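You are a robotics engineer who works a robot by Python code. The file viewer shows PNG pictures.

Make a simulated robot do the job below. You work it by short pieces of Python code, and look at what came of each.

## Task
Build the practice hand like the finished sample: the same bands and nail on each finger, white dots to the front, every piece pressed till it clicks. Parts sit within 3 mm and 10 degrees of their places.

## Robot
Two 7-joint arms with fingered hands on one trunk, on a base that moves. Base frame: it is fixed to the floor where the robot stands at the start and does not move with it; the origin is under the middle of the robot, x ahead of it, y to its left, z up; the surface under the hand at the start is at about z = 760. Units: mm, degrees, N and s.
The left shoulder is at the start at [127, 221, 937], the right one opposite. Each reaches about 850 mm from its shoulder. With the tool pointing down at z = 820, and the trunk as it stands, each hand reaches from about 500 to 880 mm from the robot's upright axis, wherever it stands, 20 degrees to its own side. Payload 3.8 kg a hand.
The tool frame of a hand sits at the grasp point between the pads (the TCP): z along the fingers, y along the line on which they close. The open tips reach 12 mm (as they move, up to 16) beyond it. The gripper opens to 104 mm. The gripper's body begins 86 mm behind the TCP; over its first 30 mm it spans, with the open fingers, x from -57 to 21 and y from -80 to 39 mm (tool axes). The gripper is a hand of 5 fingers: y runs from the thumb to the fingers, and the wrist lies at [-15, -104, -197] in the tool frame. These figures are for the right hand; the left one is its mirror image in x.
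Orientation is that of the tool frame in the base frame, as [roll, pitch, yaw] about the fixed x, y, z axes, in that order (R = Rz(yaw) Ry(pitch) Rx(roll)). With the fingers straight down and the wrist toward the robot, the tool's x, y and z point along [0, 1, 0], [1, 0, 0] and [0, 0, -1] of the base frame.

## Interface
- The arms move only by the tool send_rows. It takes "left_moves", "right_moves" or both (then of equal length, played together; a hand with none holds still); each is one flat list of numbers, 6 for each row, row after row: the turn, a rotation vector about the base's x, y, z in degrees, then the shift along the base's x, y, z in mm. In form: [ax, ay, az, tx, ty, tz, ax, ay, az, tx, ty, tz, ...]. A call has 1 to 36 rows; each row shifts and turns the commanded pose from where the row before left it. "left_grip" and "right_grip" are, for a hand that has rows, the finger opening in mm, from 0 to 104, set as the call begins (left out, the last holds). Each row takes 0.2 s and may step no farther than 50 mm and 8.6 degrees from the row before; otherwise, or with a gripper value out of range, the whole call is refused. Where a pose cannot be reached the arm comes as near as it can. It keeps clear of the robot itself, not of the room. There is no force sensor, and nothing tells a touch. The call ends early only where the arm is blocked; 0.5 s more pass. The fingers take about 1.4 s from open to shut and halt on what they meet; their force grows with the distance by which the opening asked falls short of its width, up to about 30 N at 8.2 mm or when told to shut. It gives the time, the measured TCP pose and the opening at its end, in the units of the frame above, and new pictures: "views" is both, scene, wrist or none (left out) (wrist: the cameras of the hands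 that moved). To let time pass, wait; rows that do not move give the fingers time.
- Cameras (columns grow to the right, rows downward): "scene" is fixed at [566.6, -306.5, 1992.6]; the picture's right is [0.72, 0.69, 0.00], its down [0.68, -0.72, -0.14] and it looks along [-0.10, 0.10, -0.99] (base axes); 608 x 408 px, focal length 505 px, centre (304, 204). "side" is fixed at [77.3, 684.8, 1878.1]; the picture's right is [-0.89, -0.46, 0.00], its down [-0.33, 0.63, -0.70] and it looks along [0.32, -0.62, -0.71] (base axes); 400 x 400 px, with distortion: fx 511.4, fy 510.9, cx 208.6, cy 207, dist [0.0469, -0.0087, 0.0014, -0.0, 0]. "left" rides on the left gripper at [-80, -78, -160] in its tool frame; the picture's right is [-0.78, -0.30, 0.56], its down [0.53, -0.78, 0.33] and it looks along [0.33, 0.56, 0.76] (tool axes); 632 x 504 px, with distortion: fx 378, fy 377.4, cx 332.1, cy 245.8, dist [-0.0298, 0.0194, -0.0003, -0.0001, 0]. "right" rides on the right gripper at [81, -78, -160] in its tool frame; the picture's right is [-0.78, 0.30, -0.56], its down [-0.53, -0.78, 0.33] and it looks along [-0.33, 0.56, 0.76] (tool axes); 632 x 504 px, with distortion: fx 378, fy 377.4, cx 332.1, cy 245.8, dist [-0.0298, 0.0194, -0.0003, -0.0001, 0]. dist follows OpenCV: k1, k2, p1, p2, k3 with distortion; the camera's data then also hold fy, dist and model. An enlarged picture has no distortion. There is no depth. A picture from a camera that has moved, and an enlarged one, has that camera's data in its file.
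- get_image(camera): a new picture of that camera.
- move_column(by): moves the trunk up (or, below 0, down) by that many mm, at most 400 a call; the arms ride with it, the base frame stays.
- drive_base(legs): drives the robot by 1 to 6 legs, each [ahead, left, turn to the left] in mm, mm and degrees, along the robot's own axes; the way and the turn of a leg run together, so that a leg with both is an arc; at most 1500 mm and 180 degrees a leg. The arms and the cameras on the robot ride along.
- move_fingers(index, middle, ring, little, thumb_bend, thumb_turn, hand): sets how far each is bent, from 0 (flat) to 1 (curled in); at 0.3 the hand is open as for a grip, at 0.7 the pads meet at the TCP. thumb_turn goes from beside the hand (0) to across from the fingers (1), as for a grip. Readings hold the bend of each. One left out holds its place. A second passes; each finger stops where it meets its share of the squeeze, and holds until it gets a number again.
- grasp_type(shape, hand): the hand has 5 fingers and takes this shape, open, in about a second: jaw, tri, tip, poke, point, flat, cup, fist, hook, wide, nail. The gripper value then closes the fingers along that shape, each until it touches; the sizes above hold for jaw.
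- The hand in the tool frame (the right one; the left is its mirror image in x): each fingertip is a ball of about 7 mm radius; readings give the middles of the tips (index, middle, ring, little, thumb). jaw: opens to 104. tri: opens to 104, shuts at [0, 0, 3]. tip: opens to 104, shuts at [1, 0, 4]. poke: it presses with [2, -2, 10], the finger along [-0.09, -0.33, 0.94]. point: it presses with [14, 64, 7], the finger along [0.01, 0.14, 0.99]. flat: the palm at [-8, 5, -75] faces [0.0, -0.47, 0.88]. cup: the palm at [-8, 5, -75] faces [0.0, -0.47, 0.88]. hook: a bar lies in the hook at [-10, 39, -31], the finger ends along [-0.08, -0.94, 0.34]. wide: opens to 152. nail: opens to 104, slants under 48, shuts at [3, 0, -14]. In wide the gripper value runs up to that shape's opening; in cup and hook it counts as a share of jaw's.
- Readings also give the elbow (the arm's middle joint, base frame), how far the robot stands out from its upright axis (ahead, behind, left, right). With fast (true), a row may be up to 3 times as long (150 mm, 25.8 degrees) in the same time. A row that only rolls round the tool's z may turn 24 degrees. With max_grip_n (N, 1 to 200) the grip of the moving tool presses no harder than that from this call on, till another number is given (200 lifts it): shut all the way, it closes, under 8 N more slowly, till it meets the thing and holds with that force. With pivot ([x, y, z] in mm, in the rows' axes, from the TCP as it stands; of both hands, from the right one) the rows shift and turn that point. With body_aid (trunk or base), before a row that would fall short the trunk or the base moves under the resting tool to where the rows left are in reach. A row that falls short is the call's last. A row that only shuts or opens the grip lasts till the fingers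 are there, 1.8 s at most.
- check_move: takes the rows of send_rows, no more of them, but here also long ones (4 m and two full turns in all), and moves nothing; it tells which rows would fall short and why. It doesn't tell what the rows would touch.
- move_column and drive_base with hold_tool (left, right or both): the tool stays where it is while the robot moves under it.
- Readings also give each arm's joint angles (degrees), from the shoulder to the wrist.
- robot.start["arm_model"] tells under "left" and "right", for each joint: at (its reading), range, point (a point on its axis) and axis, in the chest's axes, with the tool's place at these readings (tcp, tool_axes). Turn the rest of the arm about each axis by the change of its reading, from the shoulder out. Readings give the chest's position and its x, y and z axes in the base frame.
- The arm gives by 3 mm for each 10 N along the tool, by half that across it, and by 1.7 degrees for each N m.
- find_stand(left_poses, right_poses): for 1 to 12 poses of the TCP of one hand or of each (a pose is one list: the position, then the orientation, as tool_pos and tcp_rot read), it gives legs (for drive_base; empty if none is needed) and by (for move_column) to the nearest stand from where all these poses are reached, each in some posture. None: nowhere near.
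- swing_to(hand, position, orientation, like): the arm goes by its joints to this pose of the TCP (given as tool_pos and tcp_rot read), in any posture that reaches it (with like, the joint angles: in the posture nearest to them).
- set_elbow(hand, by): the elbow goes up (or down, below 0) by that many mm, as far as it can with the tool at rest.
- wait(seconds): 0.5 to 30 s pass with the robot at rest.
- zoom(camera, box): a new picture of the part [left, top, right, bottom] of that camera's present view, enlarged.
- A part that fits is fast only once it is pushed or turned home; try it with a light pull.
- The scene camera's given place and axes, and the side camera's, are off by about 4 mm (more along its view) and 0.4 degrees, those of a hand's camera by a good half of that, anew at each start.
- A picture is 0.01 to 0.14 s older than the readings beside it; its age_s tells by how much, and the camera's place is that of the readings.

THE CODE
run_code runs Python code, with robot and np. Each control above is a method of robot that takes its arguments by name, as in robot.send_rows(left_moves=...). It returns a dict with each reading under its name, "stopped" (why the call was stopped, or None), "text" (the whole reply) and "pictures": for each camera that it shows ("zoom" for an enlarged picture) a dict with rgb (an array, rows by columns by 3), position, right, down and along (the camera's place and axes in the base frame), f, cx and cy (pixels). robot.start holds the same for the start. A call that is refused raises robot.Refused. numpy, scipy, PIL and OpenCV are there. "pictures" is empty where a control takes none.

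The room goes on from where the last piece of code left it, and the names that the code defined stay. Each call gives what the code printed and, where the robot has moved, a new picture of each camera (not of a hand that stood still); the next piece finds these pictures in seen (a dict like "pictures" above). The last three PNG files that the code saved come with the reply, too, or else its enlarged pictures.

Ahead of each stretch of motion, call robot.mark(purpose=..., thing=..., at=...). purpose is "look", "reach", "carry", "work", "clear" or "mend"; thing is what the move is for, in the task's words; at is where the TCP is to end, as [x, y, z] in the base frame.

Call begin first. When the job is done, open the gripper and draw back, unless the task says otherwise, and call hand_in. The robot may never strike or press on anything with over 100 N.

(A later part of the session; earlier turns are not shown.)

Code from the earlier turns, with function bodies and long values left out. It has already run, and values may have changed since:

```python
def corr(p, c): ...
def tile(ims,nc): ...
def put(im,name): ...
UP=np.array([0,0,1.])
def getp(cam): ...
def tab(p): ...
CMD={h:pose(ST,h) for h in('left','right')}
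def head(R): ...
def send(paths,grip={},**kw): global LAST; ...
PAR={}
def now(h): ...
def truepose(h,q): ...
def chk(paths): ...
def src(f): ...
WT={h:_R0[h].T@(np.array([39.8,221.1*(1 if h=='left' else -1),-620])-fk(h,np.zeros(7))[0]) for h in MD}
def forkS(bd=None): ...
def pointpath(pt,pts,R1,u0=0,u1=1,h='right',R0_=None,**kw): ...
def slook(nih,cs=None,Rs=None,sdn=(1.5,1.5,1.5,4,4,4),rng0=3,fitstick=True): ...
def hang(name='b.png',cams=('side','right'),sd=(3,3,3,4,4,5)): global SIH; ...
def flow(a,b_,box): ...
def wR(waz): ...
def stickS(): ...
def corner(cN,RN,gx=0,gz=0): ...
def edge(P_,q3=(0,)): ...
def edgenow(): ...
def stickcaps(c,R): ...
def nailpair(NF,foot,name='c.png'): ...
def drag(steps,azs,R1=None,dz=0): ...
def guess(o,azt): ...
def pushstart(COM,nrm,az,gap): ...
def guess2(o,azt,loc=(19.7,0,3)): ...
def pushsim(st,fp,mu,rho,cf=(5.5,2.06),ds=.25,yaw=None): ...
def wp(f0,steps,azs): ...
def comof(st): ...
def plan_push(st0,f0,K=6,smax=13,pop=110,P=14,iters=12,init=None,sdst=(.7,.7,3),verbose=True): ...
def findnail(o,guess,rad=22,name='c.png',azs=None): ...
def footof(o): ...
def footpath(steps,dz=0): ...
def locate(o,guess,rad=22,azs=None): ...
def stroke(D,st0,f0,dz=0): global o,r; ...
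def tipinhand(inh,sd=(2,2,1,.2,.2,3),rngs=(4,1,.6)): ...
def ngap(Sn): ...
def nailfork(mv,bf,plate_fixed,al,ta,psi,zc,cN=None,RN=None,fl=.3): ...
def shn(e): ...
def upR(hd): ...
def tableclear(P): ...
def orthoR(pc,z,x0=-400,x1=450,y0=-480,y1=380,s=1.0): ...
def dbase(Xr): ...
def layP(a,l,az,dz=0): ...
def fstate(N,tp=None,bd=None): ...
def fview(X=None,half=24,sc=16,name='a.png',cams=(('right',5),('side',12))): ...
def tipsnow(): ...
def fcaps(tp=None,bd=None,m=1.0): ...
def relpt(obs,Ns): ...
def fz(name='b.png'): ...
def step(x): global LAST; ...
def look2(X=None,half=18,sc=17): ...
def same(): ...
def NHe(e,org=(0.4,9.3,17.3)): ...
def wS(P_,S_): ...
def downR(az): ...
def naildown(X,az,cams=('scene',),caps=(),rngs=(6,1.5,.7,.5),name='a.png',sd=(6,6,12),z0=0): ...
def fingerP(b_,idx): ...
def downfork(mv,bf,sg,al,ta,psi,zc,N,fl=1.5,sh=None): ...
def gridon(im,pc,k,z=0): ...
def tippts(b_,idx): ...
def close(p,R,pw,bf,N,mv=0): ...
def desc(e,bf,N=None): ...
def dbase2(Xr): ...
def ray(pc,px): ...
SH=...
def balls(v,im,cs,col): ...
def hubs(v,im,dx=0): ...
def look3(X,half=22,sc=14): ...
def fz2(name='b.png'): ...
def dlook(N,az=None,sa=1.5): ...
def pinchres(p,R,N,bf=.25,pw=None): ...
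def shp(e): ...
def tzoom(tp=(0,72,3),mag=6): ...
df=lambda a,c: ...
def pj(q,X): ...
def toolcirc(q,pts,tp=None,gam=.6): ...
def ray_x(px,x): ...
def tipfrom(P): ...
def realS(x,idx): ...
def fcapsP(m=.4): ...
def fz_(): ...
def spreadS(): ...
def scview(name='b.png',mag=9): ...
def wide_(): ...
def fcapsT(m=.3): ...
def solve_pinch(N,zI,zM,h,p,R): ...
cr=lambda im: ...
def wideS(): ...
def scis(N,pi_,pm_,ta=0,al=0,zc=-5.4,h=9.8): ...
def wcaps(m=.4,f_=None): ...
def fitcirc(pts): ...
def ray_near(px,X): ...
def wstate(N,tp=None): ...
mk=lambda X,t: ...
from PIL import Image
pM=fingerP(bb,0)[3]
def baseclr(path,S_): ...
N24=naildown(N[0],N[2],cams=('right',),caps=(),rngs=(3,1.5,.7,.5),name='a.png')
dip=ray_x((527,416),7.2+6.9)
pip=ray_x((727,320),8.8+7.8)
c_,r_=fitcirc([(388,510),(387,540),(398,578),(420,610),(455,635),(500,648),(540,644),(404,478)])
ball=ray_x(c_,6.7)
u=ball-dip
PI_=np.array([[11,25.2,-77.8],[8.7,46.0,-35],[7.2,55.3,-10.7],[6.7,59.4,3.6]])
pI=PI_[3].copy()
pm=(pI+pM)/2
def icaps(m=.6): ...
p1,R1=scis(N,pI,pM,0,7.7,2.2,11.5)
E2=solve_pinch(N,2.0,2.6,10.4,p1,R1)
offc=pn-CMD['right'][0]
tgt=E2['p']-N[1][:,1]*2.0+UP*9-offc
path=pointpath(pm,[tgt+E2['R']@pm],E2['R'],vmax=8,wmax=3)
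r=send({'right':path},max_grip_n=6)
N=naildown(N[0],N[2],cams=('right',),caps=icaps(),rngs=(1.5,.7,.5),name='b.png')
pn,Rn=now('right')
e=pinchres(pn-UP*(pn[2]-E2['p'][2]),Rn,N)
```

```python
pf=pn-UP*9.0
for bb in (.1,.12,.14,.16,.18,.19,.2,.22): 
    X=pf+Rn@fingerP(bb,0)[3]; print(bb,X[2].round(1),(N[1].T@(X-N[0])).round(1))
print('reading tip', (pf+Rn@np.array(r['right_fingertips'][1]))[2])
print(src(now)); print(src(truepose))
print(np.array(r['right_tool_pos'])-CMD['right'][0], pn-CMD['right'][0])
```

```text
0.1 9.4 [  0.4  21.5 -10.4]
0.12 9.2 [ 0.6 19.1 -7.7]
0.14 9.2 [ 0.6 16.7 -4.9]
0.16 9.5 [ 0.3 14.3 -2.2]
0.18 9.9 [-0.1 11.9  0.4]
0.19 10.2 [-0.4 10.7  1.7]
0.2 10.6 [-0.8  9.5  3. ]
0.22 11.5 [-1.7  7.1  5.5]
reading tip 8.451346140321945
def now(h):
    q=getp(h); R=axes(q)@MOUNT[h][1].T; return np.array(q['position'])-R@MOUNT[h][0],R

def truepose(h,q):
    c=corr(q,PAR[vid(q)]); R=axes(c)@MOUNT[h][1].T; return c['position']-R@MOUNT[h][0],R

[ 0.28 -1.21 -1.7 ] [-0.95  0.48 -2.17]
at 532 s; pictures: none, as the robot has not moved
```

```python
r=robot.move_fingers(middle=.15,hand='right'); LAST=r; print(r['right_fingertips'][:2],r['right_bend'])
p0,R0_=CMD['right']; py=N[1][:,1]
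path=[(p0-UP*4.5,R0_),(p0-UP*8.0+py*.5,R0_),(p0-UP*8.5+py*1.6,R0_)]
print(chk({'right':path}))
r=send({'right':path}); print(r['right_fingertips'][:2],r['right_bend'])
N=naildown(N[0],N[2],cams=('right',),caps=icaps(),rngs=(1.5,.7,.5),name='b.png')
pn,Rn=now('right'); e=pinchres(pn,Rn,N); print(pn[2]-E2['p'][2],shp(e))
q0=tzoom((0,66,3),mag=6); Image.fromarray(np.clip(255*(q0['rgb']/255)**.6*1.1,0,255).astype(np.uint8)).resize((1264,1008),Image.BICUBIC).save('a.png')
```

```text
[[6.7, 58.9, 2.5], [-11.4, 83.9, -3.4]] [0.3, 0.15, 0.92, 0.88, 0.72, 0.98]
True
right t 534.4 tab [-229.93 -255.79   51.  ] head -27.1 err [-0.19 -1.58 -1.8 ] rot [ 0.25 -0.22 -0.22] open 53.1 q [ 20.  10.  16.  27.  36. -35. 113.] chest z 889.2
[[6.7, 58.9, 2.5], [-11.4, 83.9, -3.4]] [0.3, 0.15, 0.93, 0.89, 0.72, 0.98]
('right',) nail [-176.61 -284.44    9.8 ] top end az (table) -158.0
1.9505557171653578 g0 0.8 bc 0.192 cf [-4.  -5.4  1.3] cm [-2.7  5.4  2.7] parts 20.0/2.0 cone 11/11 h 16.0/12.5 balls [ -6.2 -13.3   3. ] [-2.7 12.3  2.7]
at 534 s; pictures: scene, right, side, b.png, a.png
```

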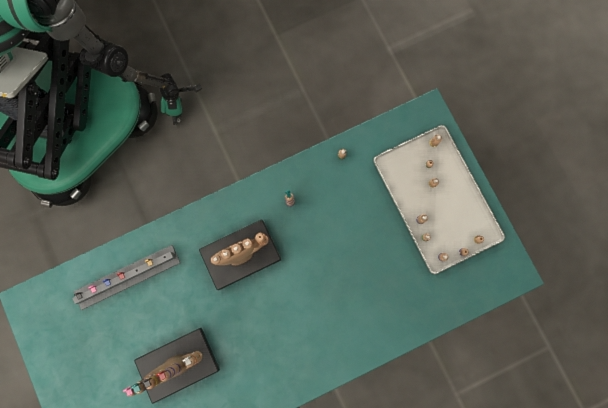

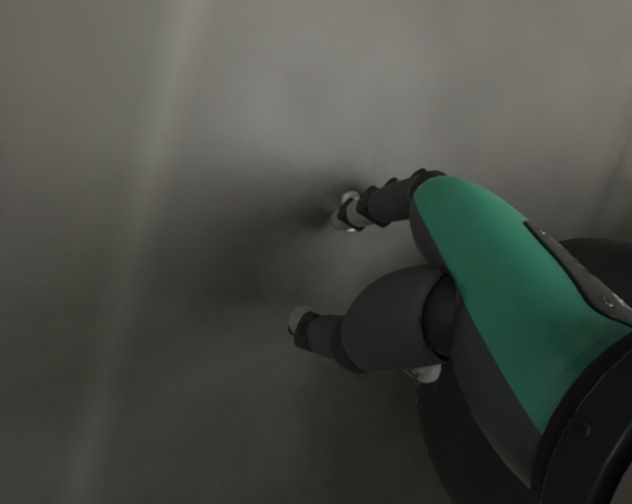

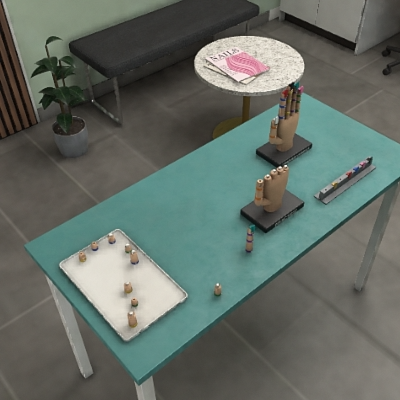

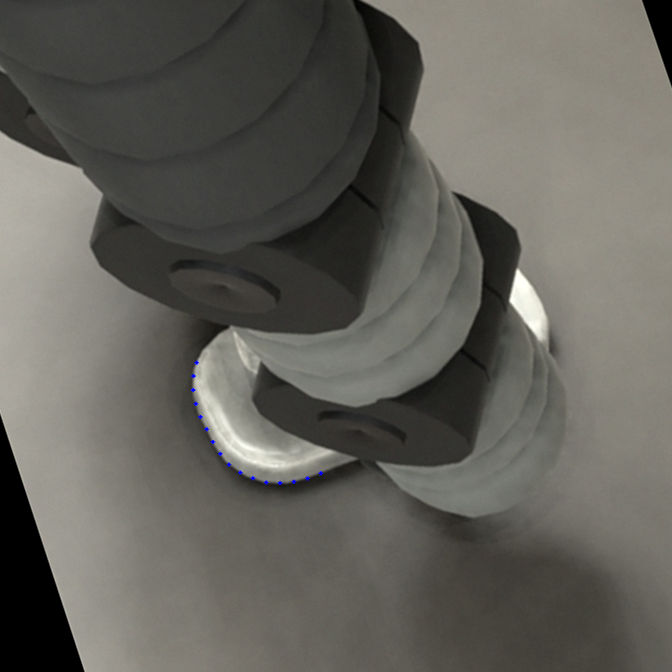

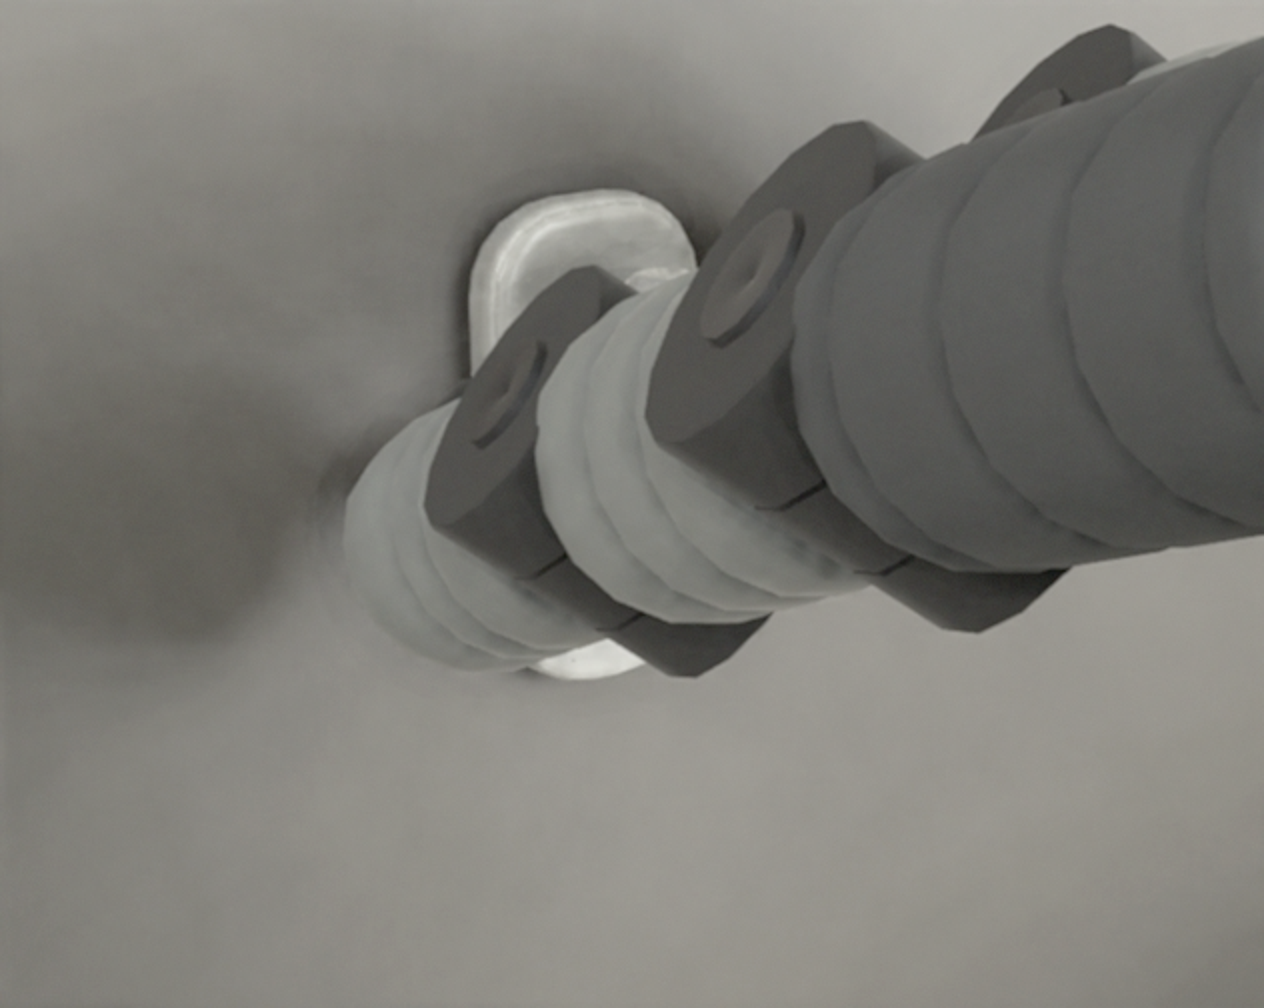

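```python
robot.mark(purpose='mend',thing='white nail',at=[float(v) for v in CMD['right'][0]])
p0,R0_=CMD['right']
r=send({'right':[(p0+py*.1,R0_)]},max_grip_n=3)
FB=None
def boxat(tp,mag=6):
    q=getp('right'); p,R=now('right'); u,s=pj(q,p+R@np.array(tp,float)); w,h=632/mag,504/mag; return [float(u[0]-w/2),float(u[1]-h/2),float(u[0]+w/2),float(u[1]+h/2)]
FB=boxat((0,66,3)); print(FB)
Z=[fz_()]
r=robot.move_fingers(middle=.215,hand='right'); LAST=r; print(r['time'] if 'time' in r else '',r['right_fingertips'][:2],r['right_bend']); Z.append(fz_())
for k in range(4):
    r=robot.wait(seconds=.7); LAST=r; print(r['right_fingertips'][:2],r['right_bend'][:2]); Z.append(fz_())
gam=lambda q:np.clip(255*(q['rgb']/255)**.6*1.1,0,255).astype(np.uint8)
put(tile([gam(z) for z in Z],3),'a.png')
```

```text
right t 535.1 tab [-230.06 -255.73   50.7 ] head -27.1 err [-0.36 -1.43 -2.1 ] rot [ 0.25 -0.22 -0.22] open 54.2 q [ 20.  10.  16.  27.  36. -35. 112.] chest z 889.2
[304.00783406889957, 180.07488572746857, 409.34116740223294, 264.07488572746854]
 [[6.7, 58.9, 2.5], [-10.4, 76.8, 1.5]] [0.3, 0.2, 0.94, 0.9, 0.71, 0.98]
[[5.3, 57.8, 2.8], [-10.8, 76.6, -0.5]] [0.31, 0.2]
[[5.3, 57.8, 2.8], [-10.7, 75.5, 0.0]] [0.31, 0.21]
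[[5.3, 57.8, 2.8], [-11.1, 75.0, 0.9]] [0.31, 0.21]
[[5.3, 57.8, 2.8], [-11.1, 75.0, 0.9]] [0.31, 0.21]
at 540 s; pictures: scene, side, a.png
```

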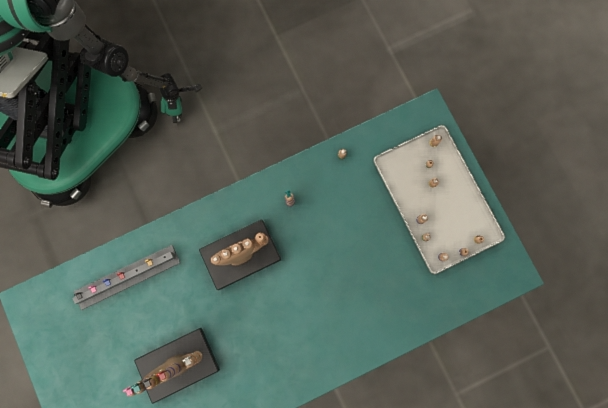

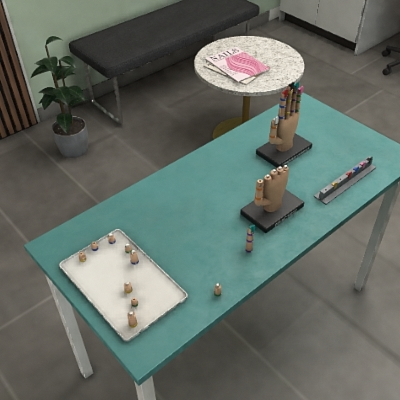

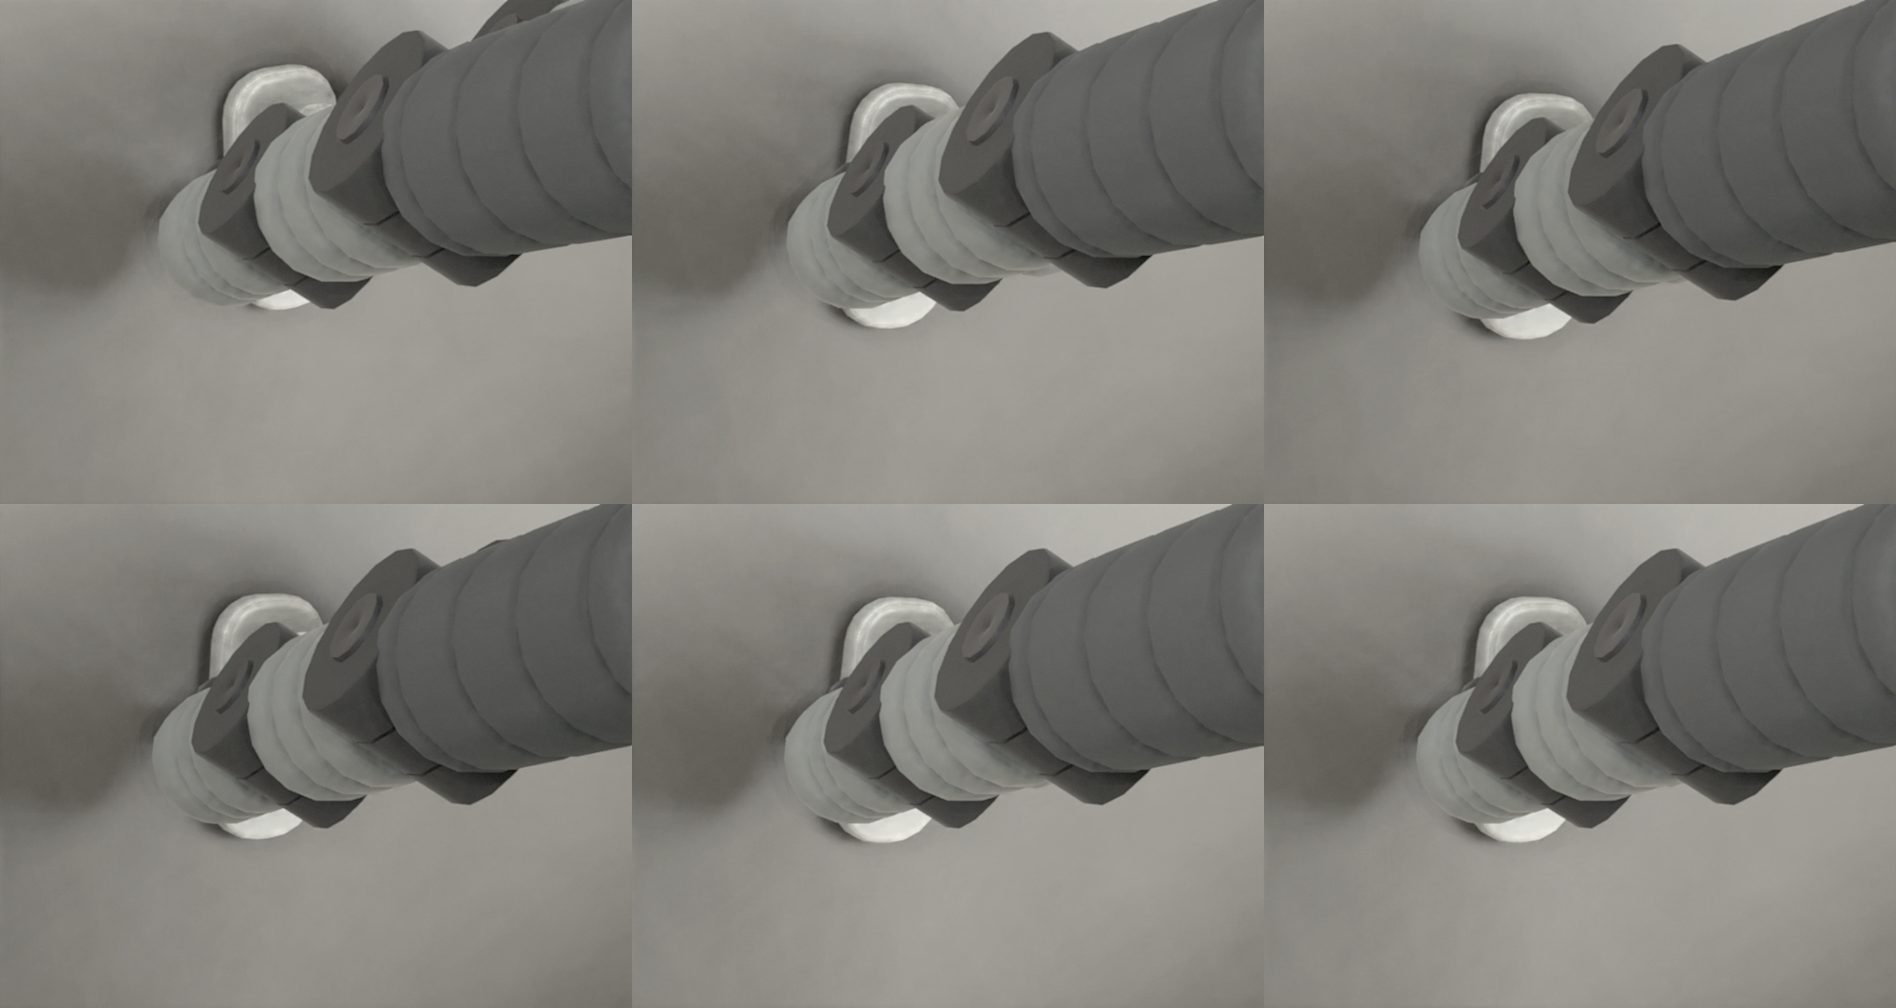

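```python
p0,R0_=CMD['right']
robot.mark(purpose='mend',thing='white nail',at=[float(v) for v in p0+UP*7])
Z=[fz_()]
r=send({'right':[(p0+UP*k,R0_) for k in (1.5,4,7)]}); print(r['right_fingertips'][:2],r['right_bend'][:2]); Z.append(fz_())
for k in range(2):
    r=robot.wait(seconds=2); LAST=r; print(r['right_fingertips'][:2],r['right_bend'][:2]); Z.append(fz_())
put(tile([gam(z) for z in Z]+[df(Z[1],Z[2]),df(Z[2],Z[3])],3),'a.png')
```

```text
right t 541.0 tab [-229.85 -255.44   56.1 ] head -27.0 err [-0.15 -1.14 -3.7 ] rot [ 0.25 -0.22 -0.12] open 52.8 q [ 16.  10.  16.  34.  35. -38. 116.] chest z 889.2
[[5.3, 57.8, 2.8], [-11.1, 75.0, 0.9]] [0.31, 0.21]
[[6.6, 57.0, 2.9], [-11.3, 74.6, 1.2]] [0.31, 0.21]
[[6.6, 57.0, 2.9], [-11.3, 74.6, 1.2]] [0.31, 0.21]
at 545 s; pictures: scene, right, side, a.png
```

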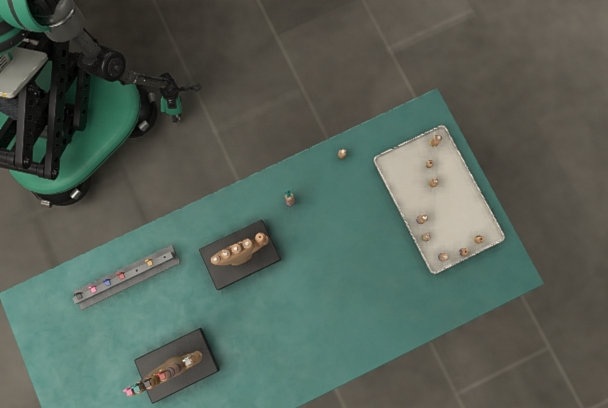

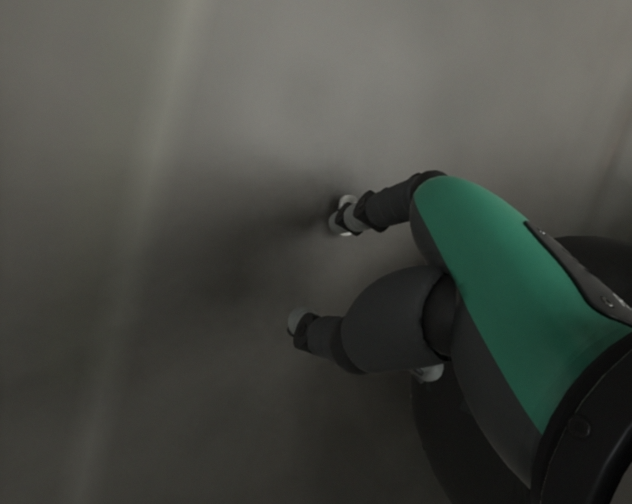

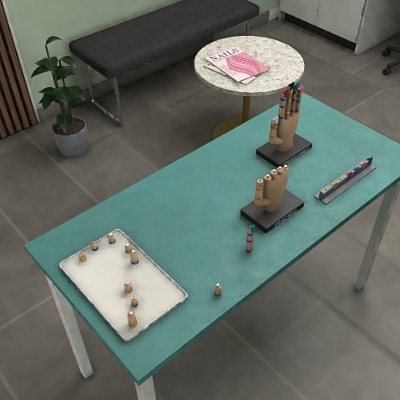

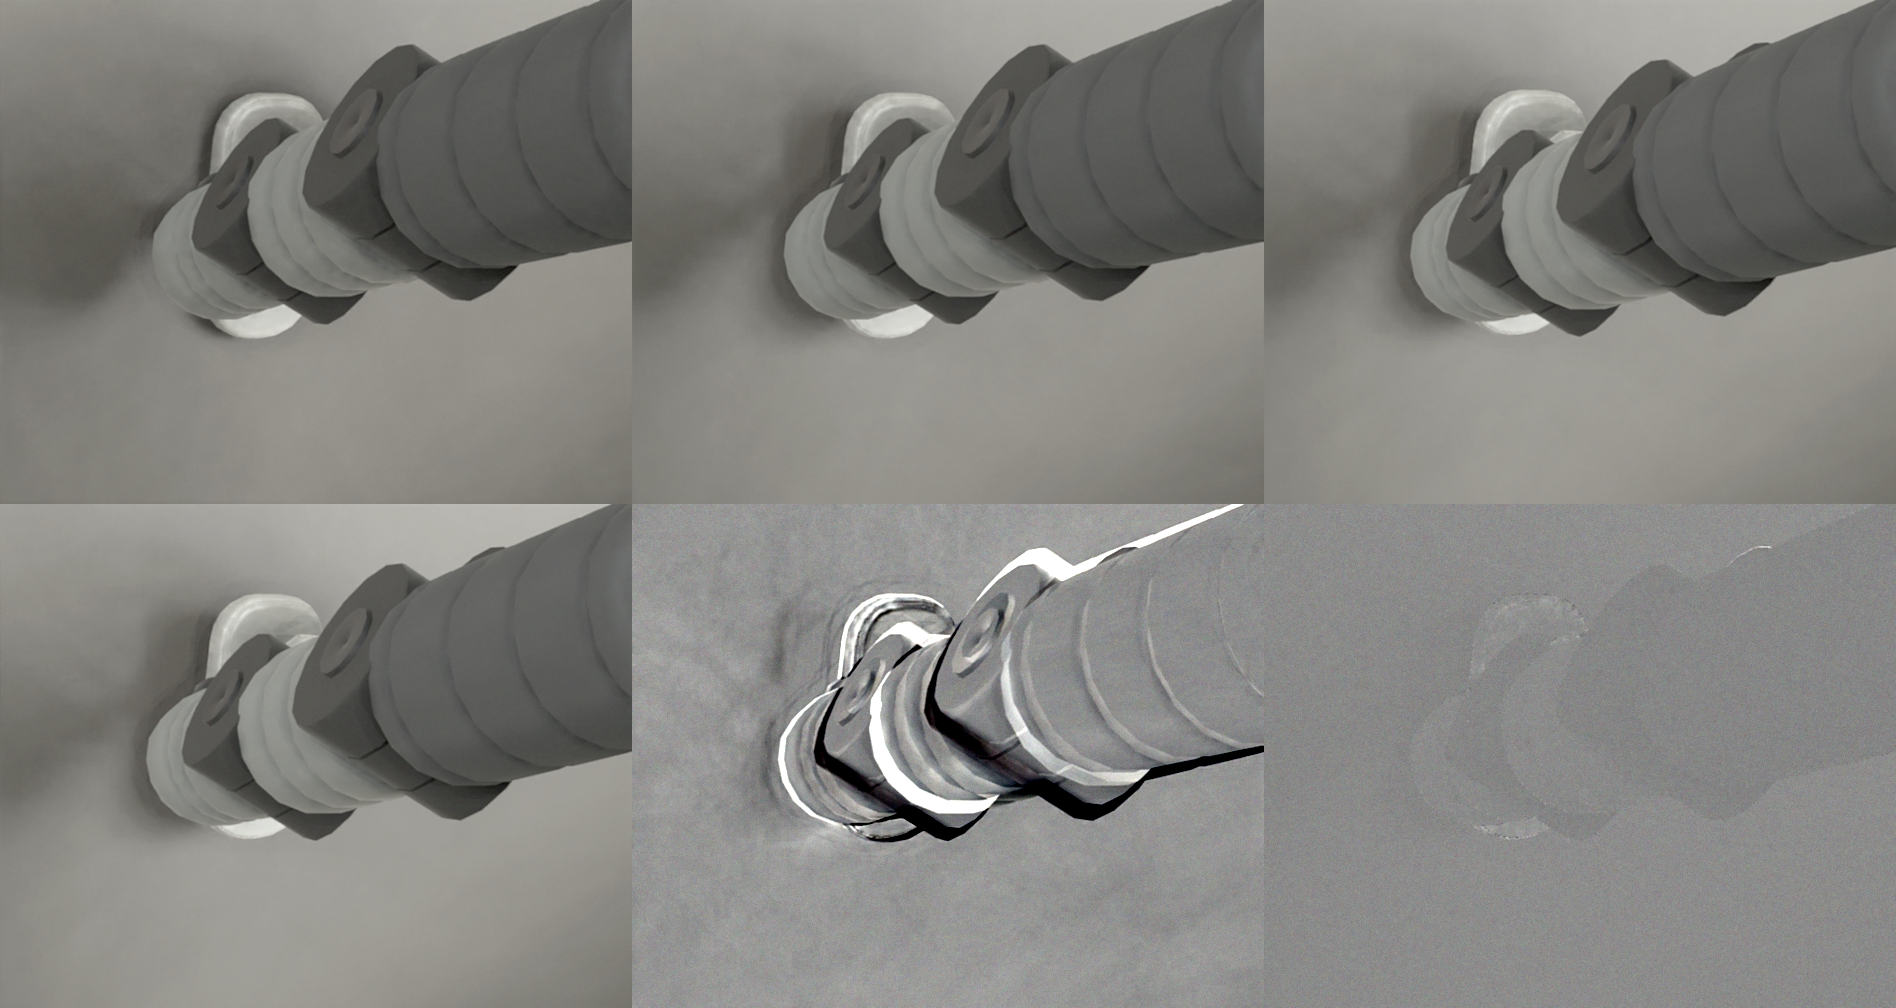

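```python
Z=[fz_()]
for k in range(3):
    r=robot.wait(seconds=1.7); LAST=r; print(r['right_fingertips'][:2],r['right_bend']); Z.append(fz_())
put(tile([gam(Z[0]),gam(Z[-1]),df(Z[0],Z[-1])]+[df(Z[i],Z[i+1]) for i in range(3)],3),'a.png')
```

```text
[[6.6, 57.0, 2.9], [-11.3, 74.6, 1.2]] [0.31, 0.21, 0.94, 0.9, 0.72, 0.98]
[[6.6, 57.0, 2.9], [-11.3, 74.6, 1.2]] [0.31, 0.21, 0.94, 0.9, 0.72, 0.98]
[[6.6, 57.0, 2.9], [-11.3, 74.6, 1.2]] [0.31, 0.21, 0.94, 0.9, 0.71, 0.98]
at 550 s; pictures: scene, side, a.png
```

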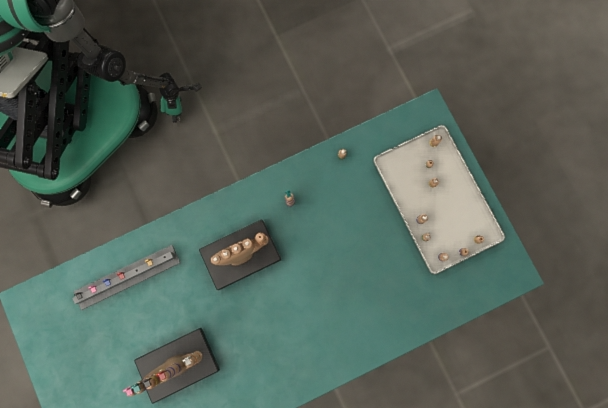

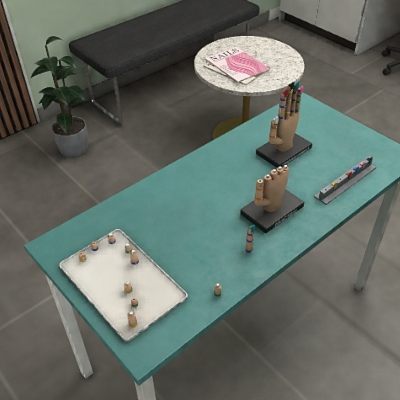

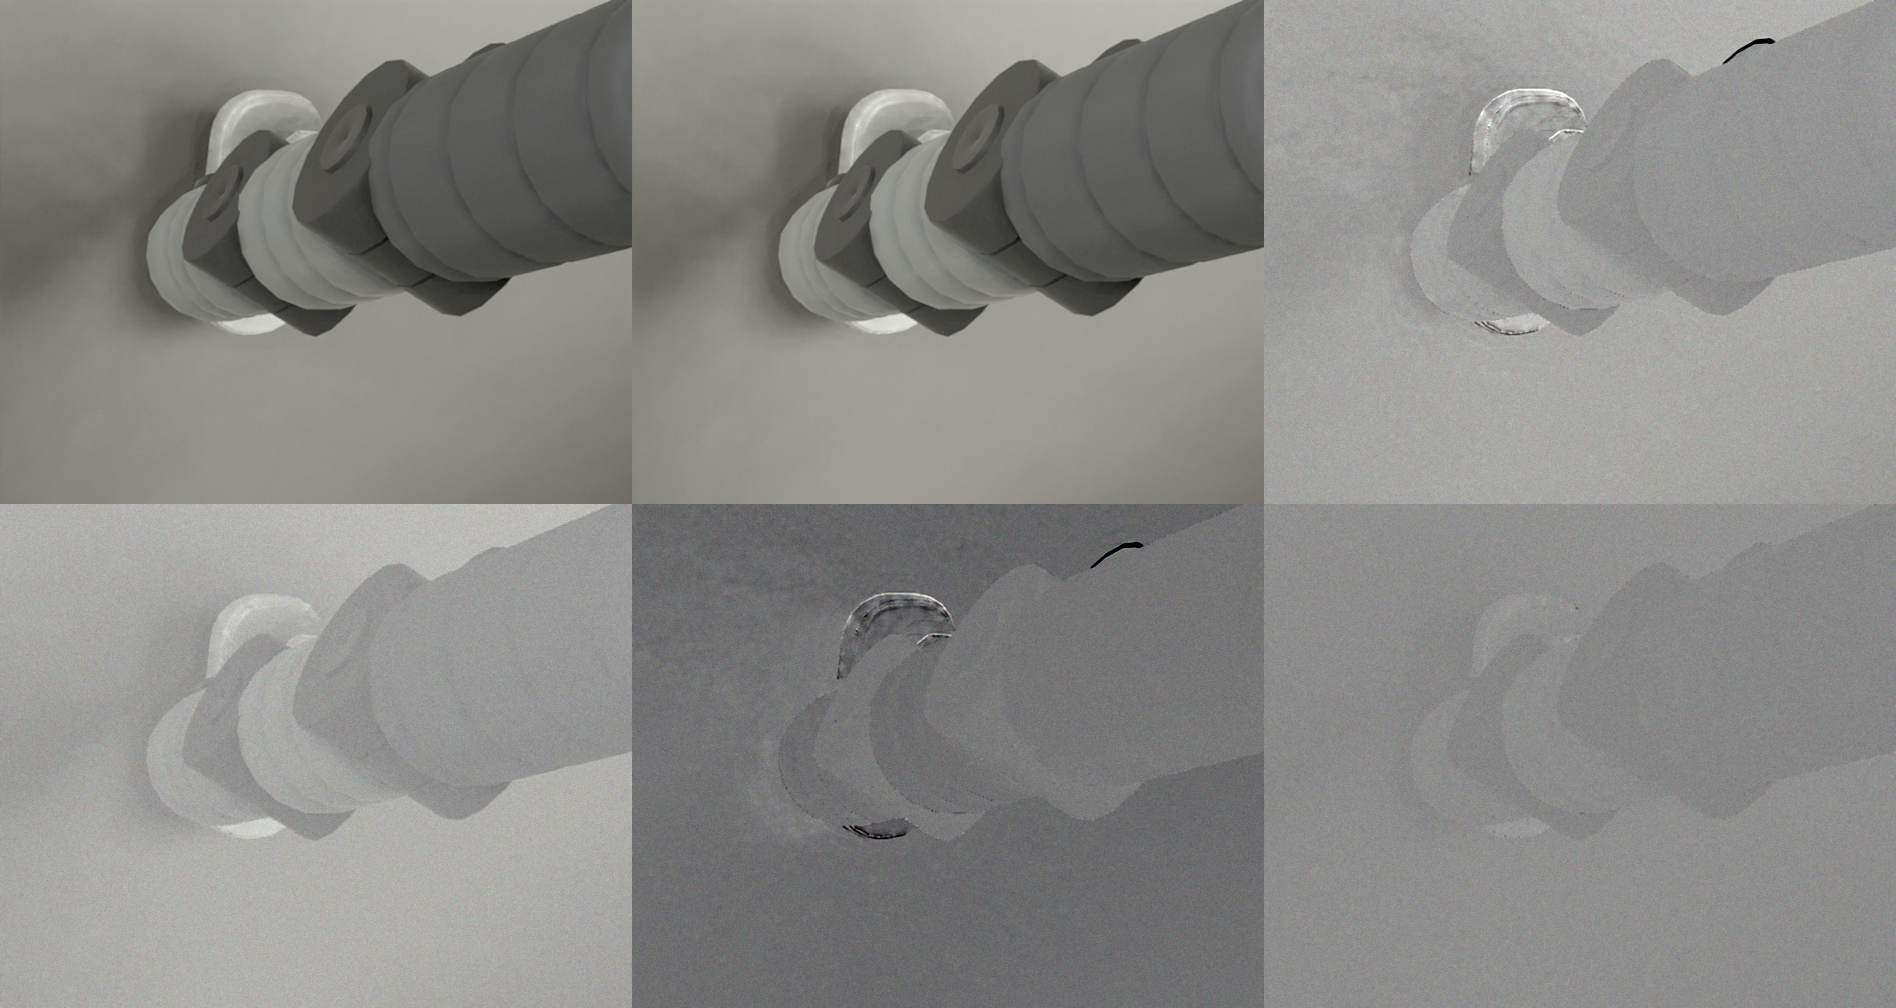

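```python
Z=[fz_()]
r=robot.move_fingers(middle=.24,hand='right'); LAST=r; print(r['right_fingertips'][:2],r['right_bend']); Z.append(fz_())
for k in range(4):
    r=robot.wait(seconds=1.2); LAST=r; print(r['right_fingertips'][:2],r['right_bend'][:2]); Z.append(fz_())
put(tile([gam(z) for z in Z],3),'a.png'); put(tile([df(Z[i],Z[i+1]) for i in range(5)]+[df(Z[0],Z[-1])],3),'b.png')
```

```text
[[6.0, 56.9, 2.9], [-12.0, 73.0, 0.3]] [0.32, 0.22, 0.94, 0.9, 0.72, 0.98]
[[5.9, 55.0, 3.1], [-12.0, 73.0, 0.3]] [0.33, 0.22]
[[5.5, 57.8, 3.4], [-12.0, 73.0, 0.3]] [0.32, 0.22]
[[5.4, 56.4, 2.6], [-13.6, 71.6, 2.0]] [0.31, 0.22]
[[5.4, 56.4, 2.6], [-14.0, 71.0, 2.1]] [0.31, 0.23]
at 557 s; pictures: scene, side, a.png, b.png
```

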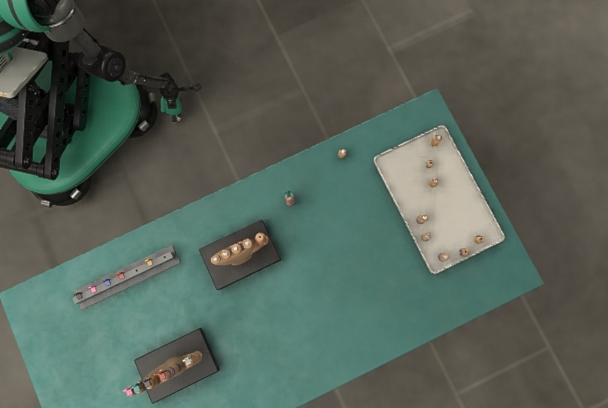

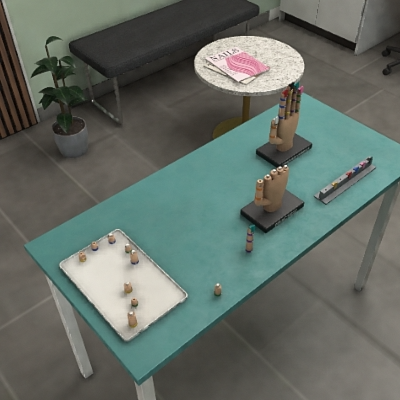

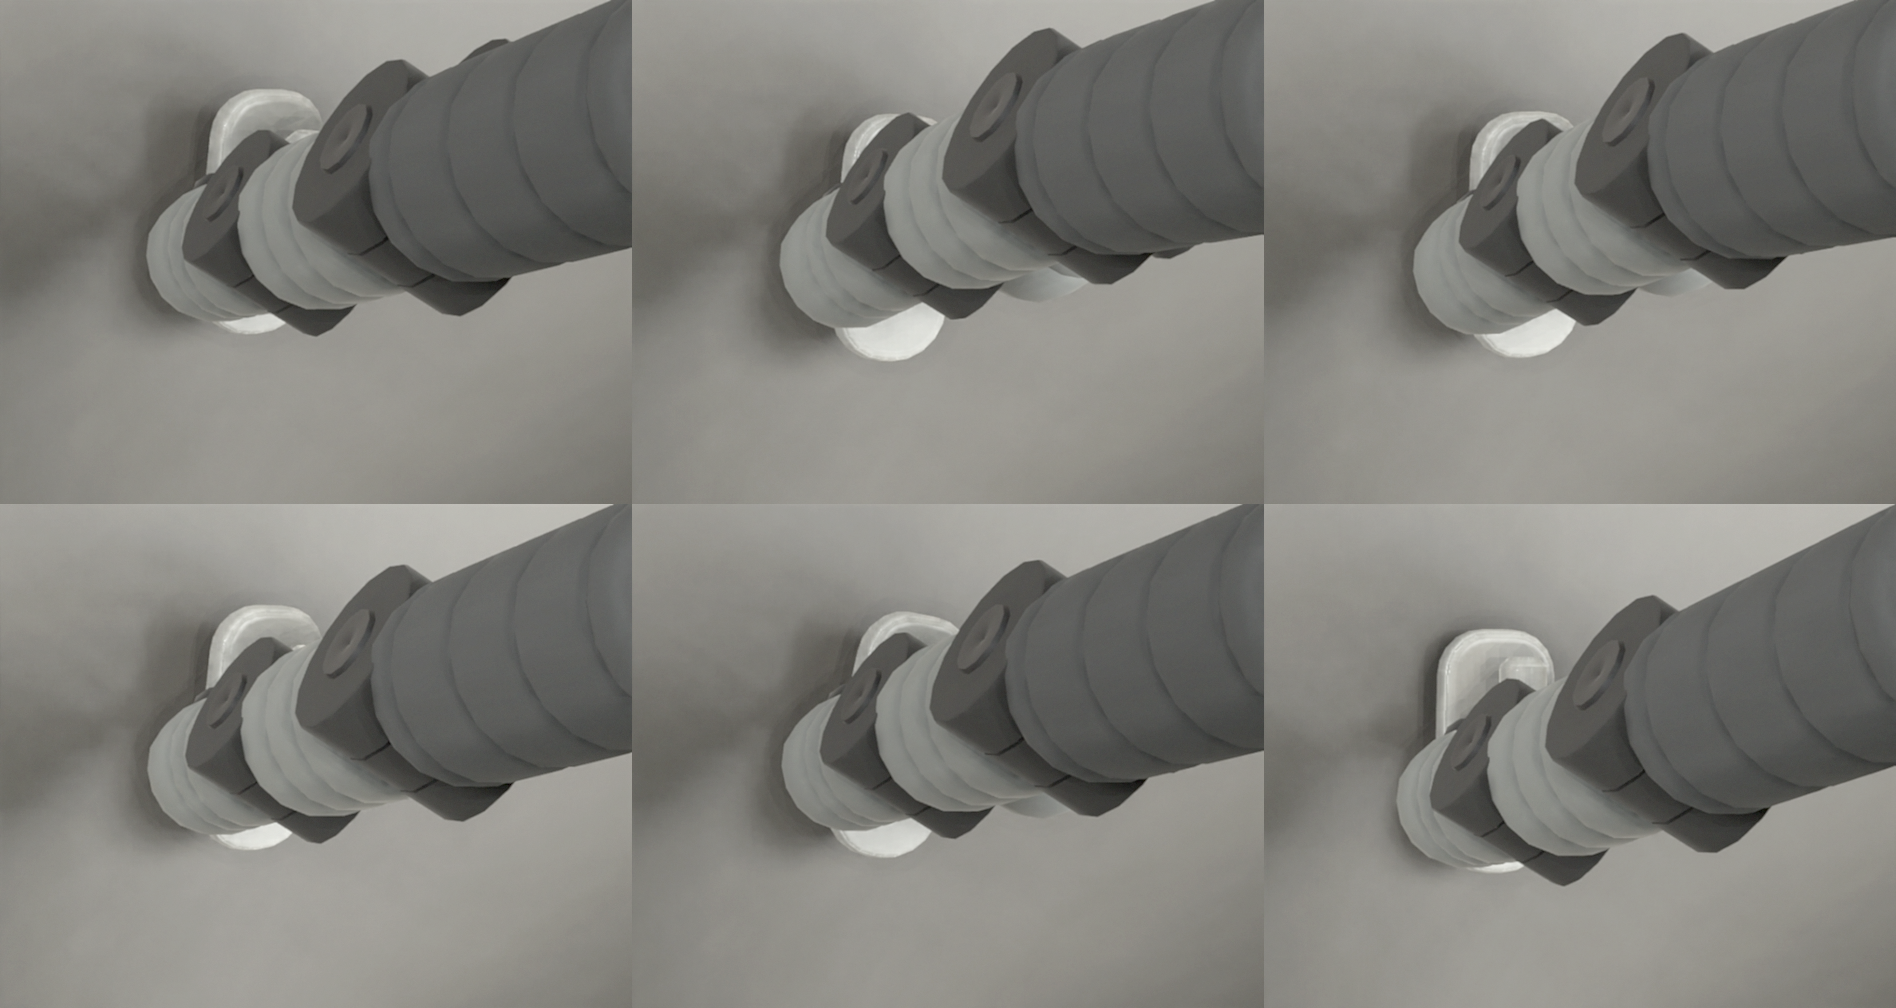

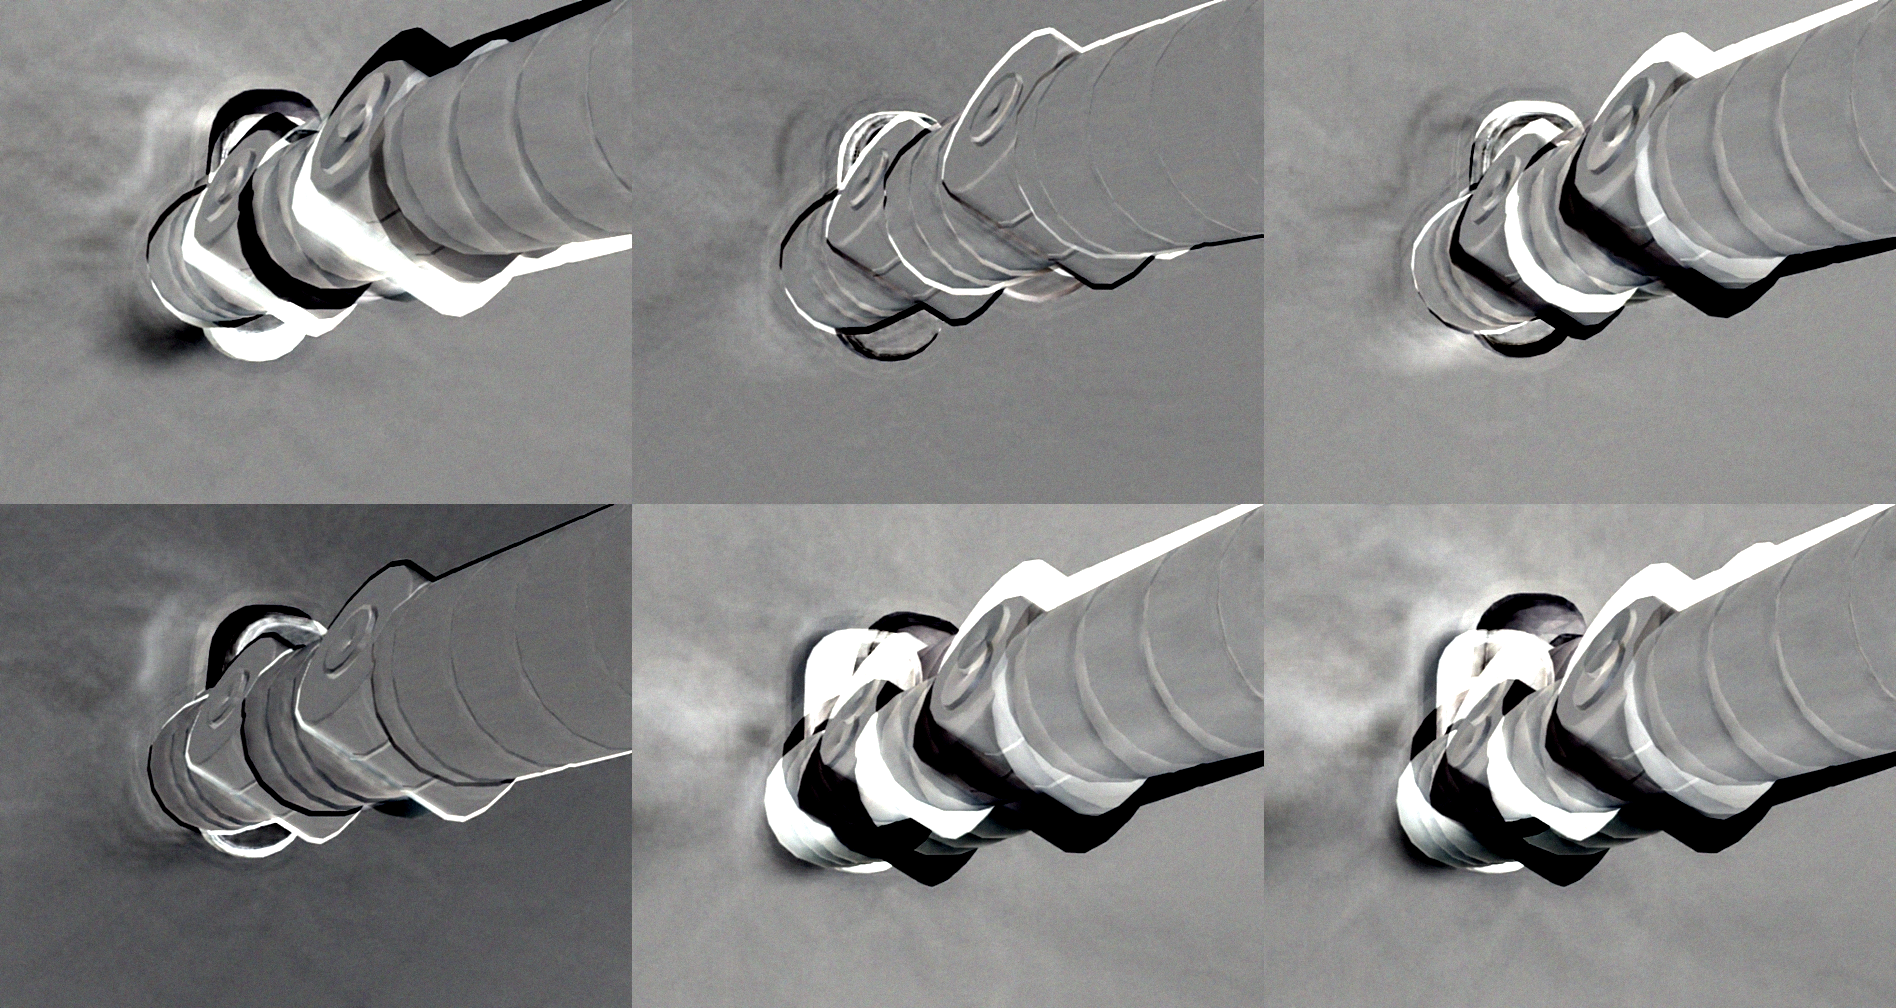

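```python
p0,R0_=CMD['right']
robot.mark(purpose='mend',thing='white nail',at=[float(v) for v in p0+UP*32])
r=robot.move_fingers(middle=.15,hand='right'); LAST=r; print(r['right_fingertips'][:2])
r=send({'right':[(p0+UP*k,R0_) for k in (5,15,26,32)]},max_grip_n=30); print(r['right_fingertips'][:2])
N=naildown(N[0]+N[1]@[0,-3,5],N[2],cams=('right',),caps=icaps(),rngs=(6,3,1.5,.7,.5),name='b.png')
r=robot.grasp_type(shape='flat',hand='right'); LAST=r; print(r['right_fingertips'])
r=robot.wait(seconds=1); LAST=r; print(r['right_fingertips'],r['right_opening'])
```

```text
[[5.9, 59.2, 3.0], [-11.2, 79.0, -0.5]]
right t 559.6 tab [-229.94 -255.47   88.9 ] head -27.1 err [-0.24 -1.17 -2.9 ] rot [ 0.12 -0.28 -0.2 ] open 52.2 q [  5.  10.  11.  54.  34. -45. 127.] chest z 888.8
[[5.9, 59.2, 3.0], [-11.5, 83.3, -2.5]]
('right',) nail [-184.23 -281.22    9.8 ] top end az (table) -161.4
[[12.2, 94.6, -24.4], [-11.1, 105.2, -19.2], [-32.4, 93.4, -18.1], [-52.9, 69.5, -28.9], [44.2, 54.3, -45.4]]
[[10.1, 96.1, -25.4], [-11.1, 105.8, -18.9], [-32.2, 97.1, -24.0], [-55.1, 76.3, -36.5], [41.2, 56.0, -47.3]] 96.0
at 561 s; pictures: scene, right, side, b.png
```

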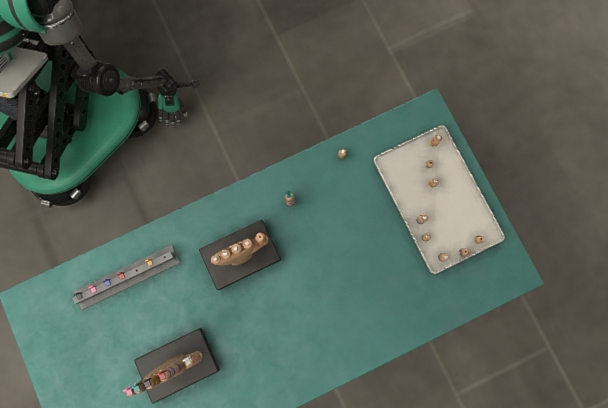

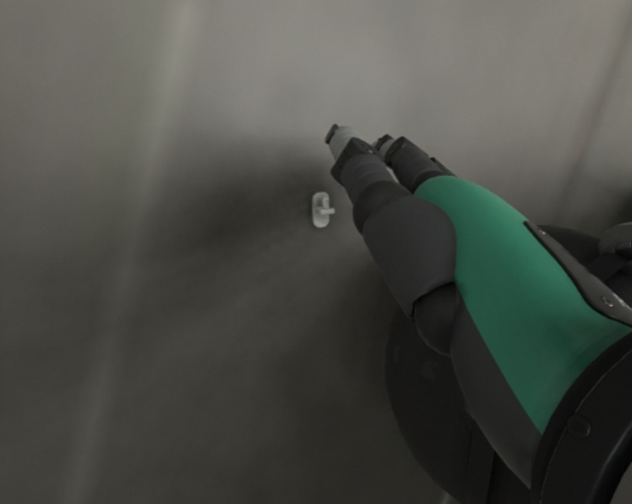

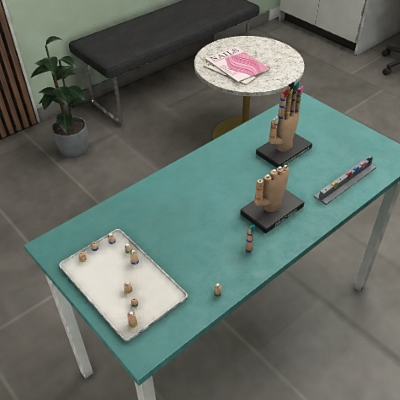

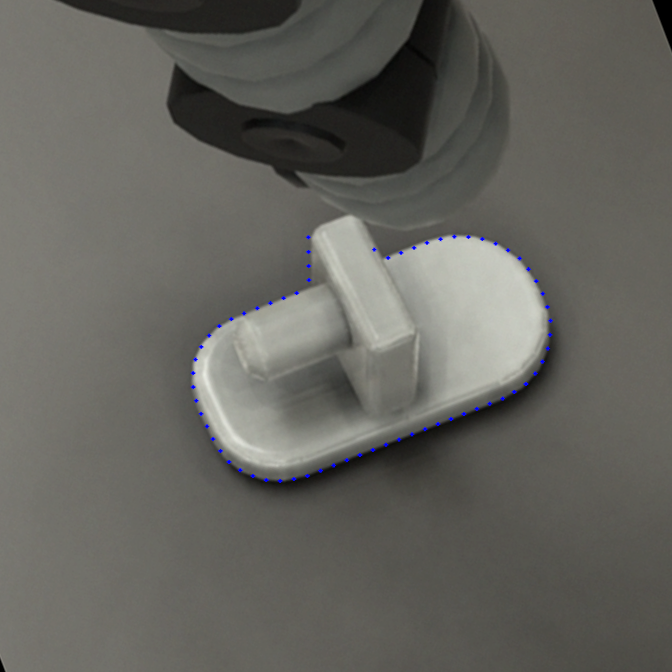

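```python
N25=N
r=robot.grasp_type(shape='point',hand='right'); LAST=r; print(r['right_fingertips'])
r=robot.move_fingers(middle=.28,ring=.3,little=.3,thumb_bend=.3,thumb_turn=1,hand='right'); LAST=r; print(r['right_fingertips'],r['right_bend'])
r=robot.wait(seconds=1.5); LAST=r; print(r['right_fingertips'],r['right_bend'])
q=tzoom((3,60,-5),mag=5); ft=np.array(r['right_fingertips'])
im=toolcirc(q,[((13.9,63,.1),7,'red'),((-11,63.2,4),7,'cyan'),(ft[0],7,'yellow'),(ft[1],7,'yellow')])
Image.fromarray(im).save('a.png'); pc=corr(q,PAR['right']); pt,Rt=truepose('right',q)
```

```text
[[14.3, 66.8, -3.0], [-10.1, -7.9, -56.2], [-25.3, -10.0, -60.5], [-37.5, -10.1, -62.5], [18.3, 33.8, -27.2]]
[[12.5, 62.8, -0.7], [-10.2, 7.8, -20.7], [-27.1, 3.8, -25.2], [-40.0, 1.5, -36.1], [1.1, -57.9, 2.6]] [0.29, 0.77, 0.78, 0.79, 0.33, 0.97]
[[12.5, 62.8, -0.7], [-11.0, 51.7, 0.8], [-27.2, 41.2, -3.1], [-47.2, 21.9, -18.4], [-0.2, -58.6, 1.8]] [0.29, 0.36, 0.46, 0.62, 0.34, 0.97]
at 565 s; pictures: scene, right, side, a.png
```

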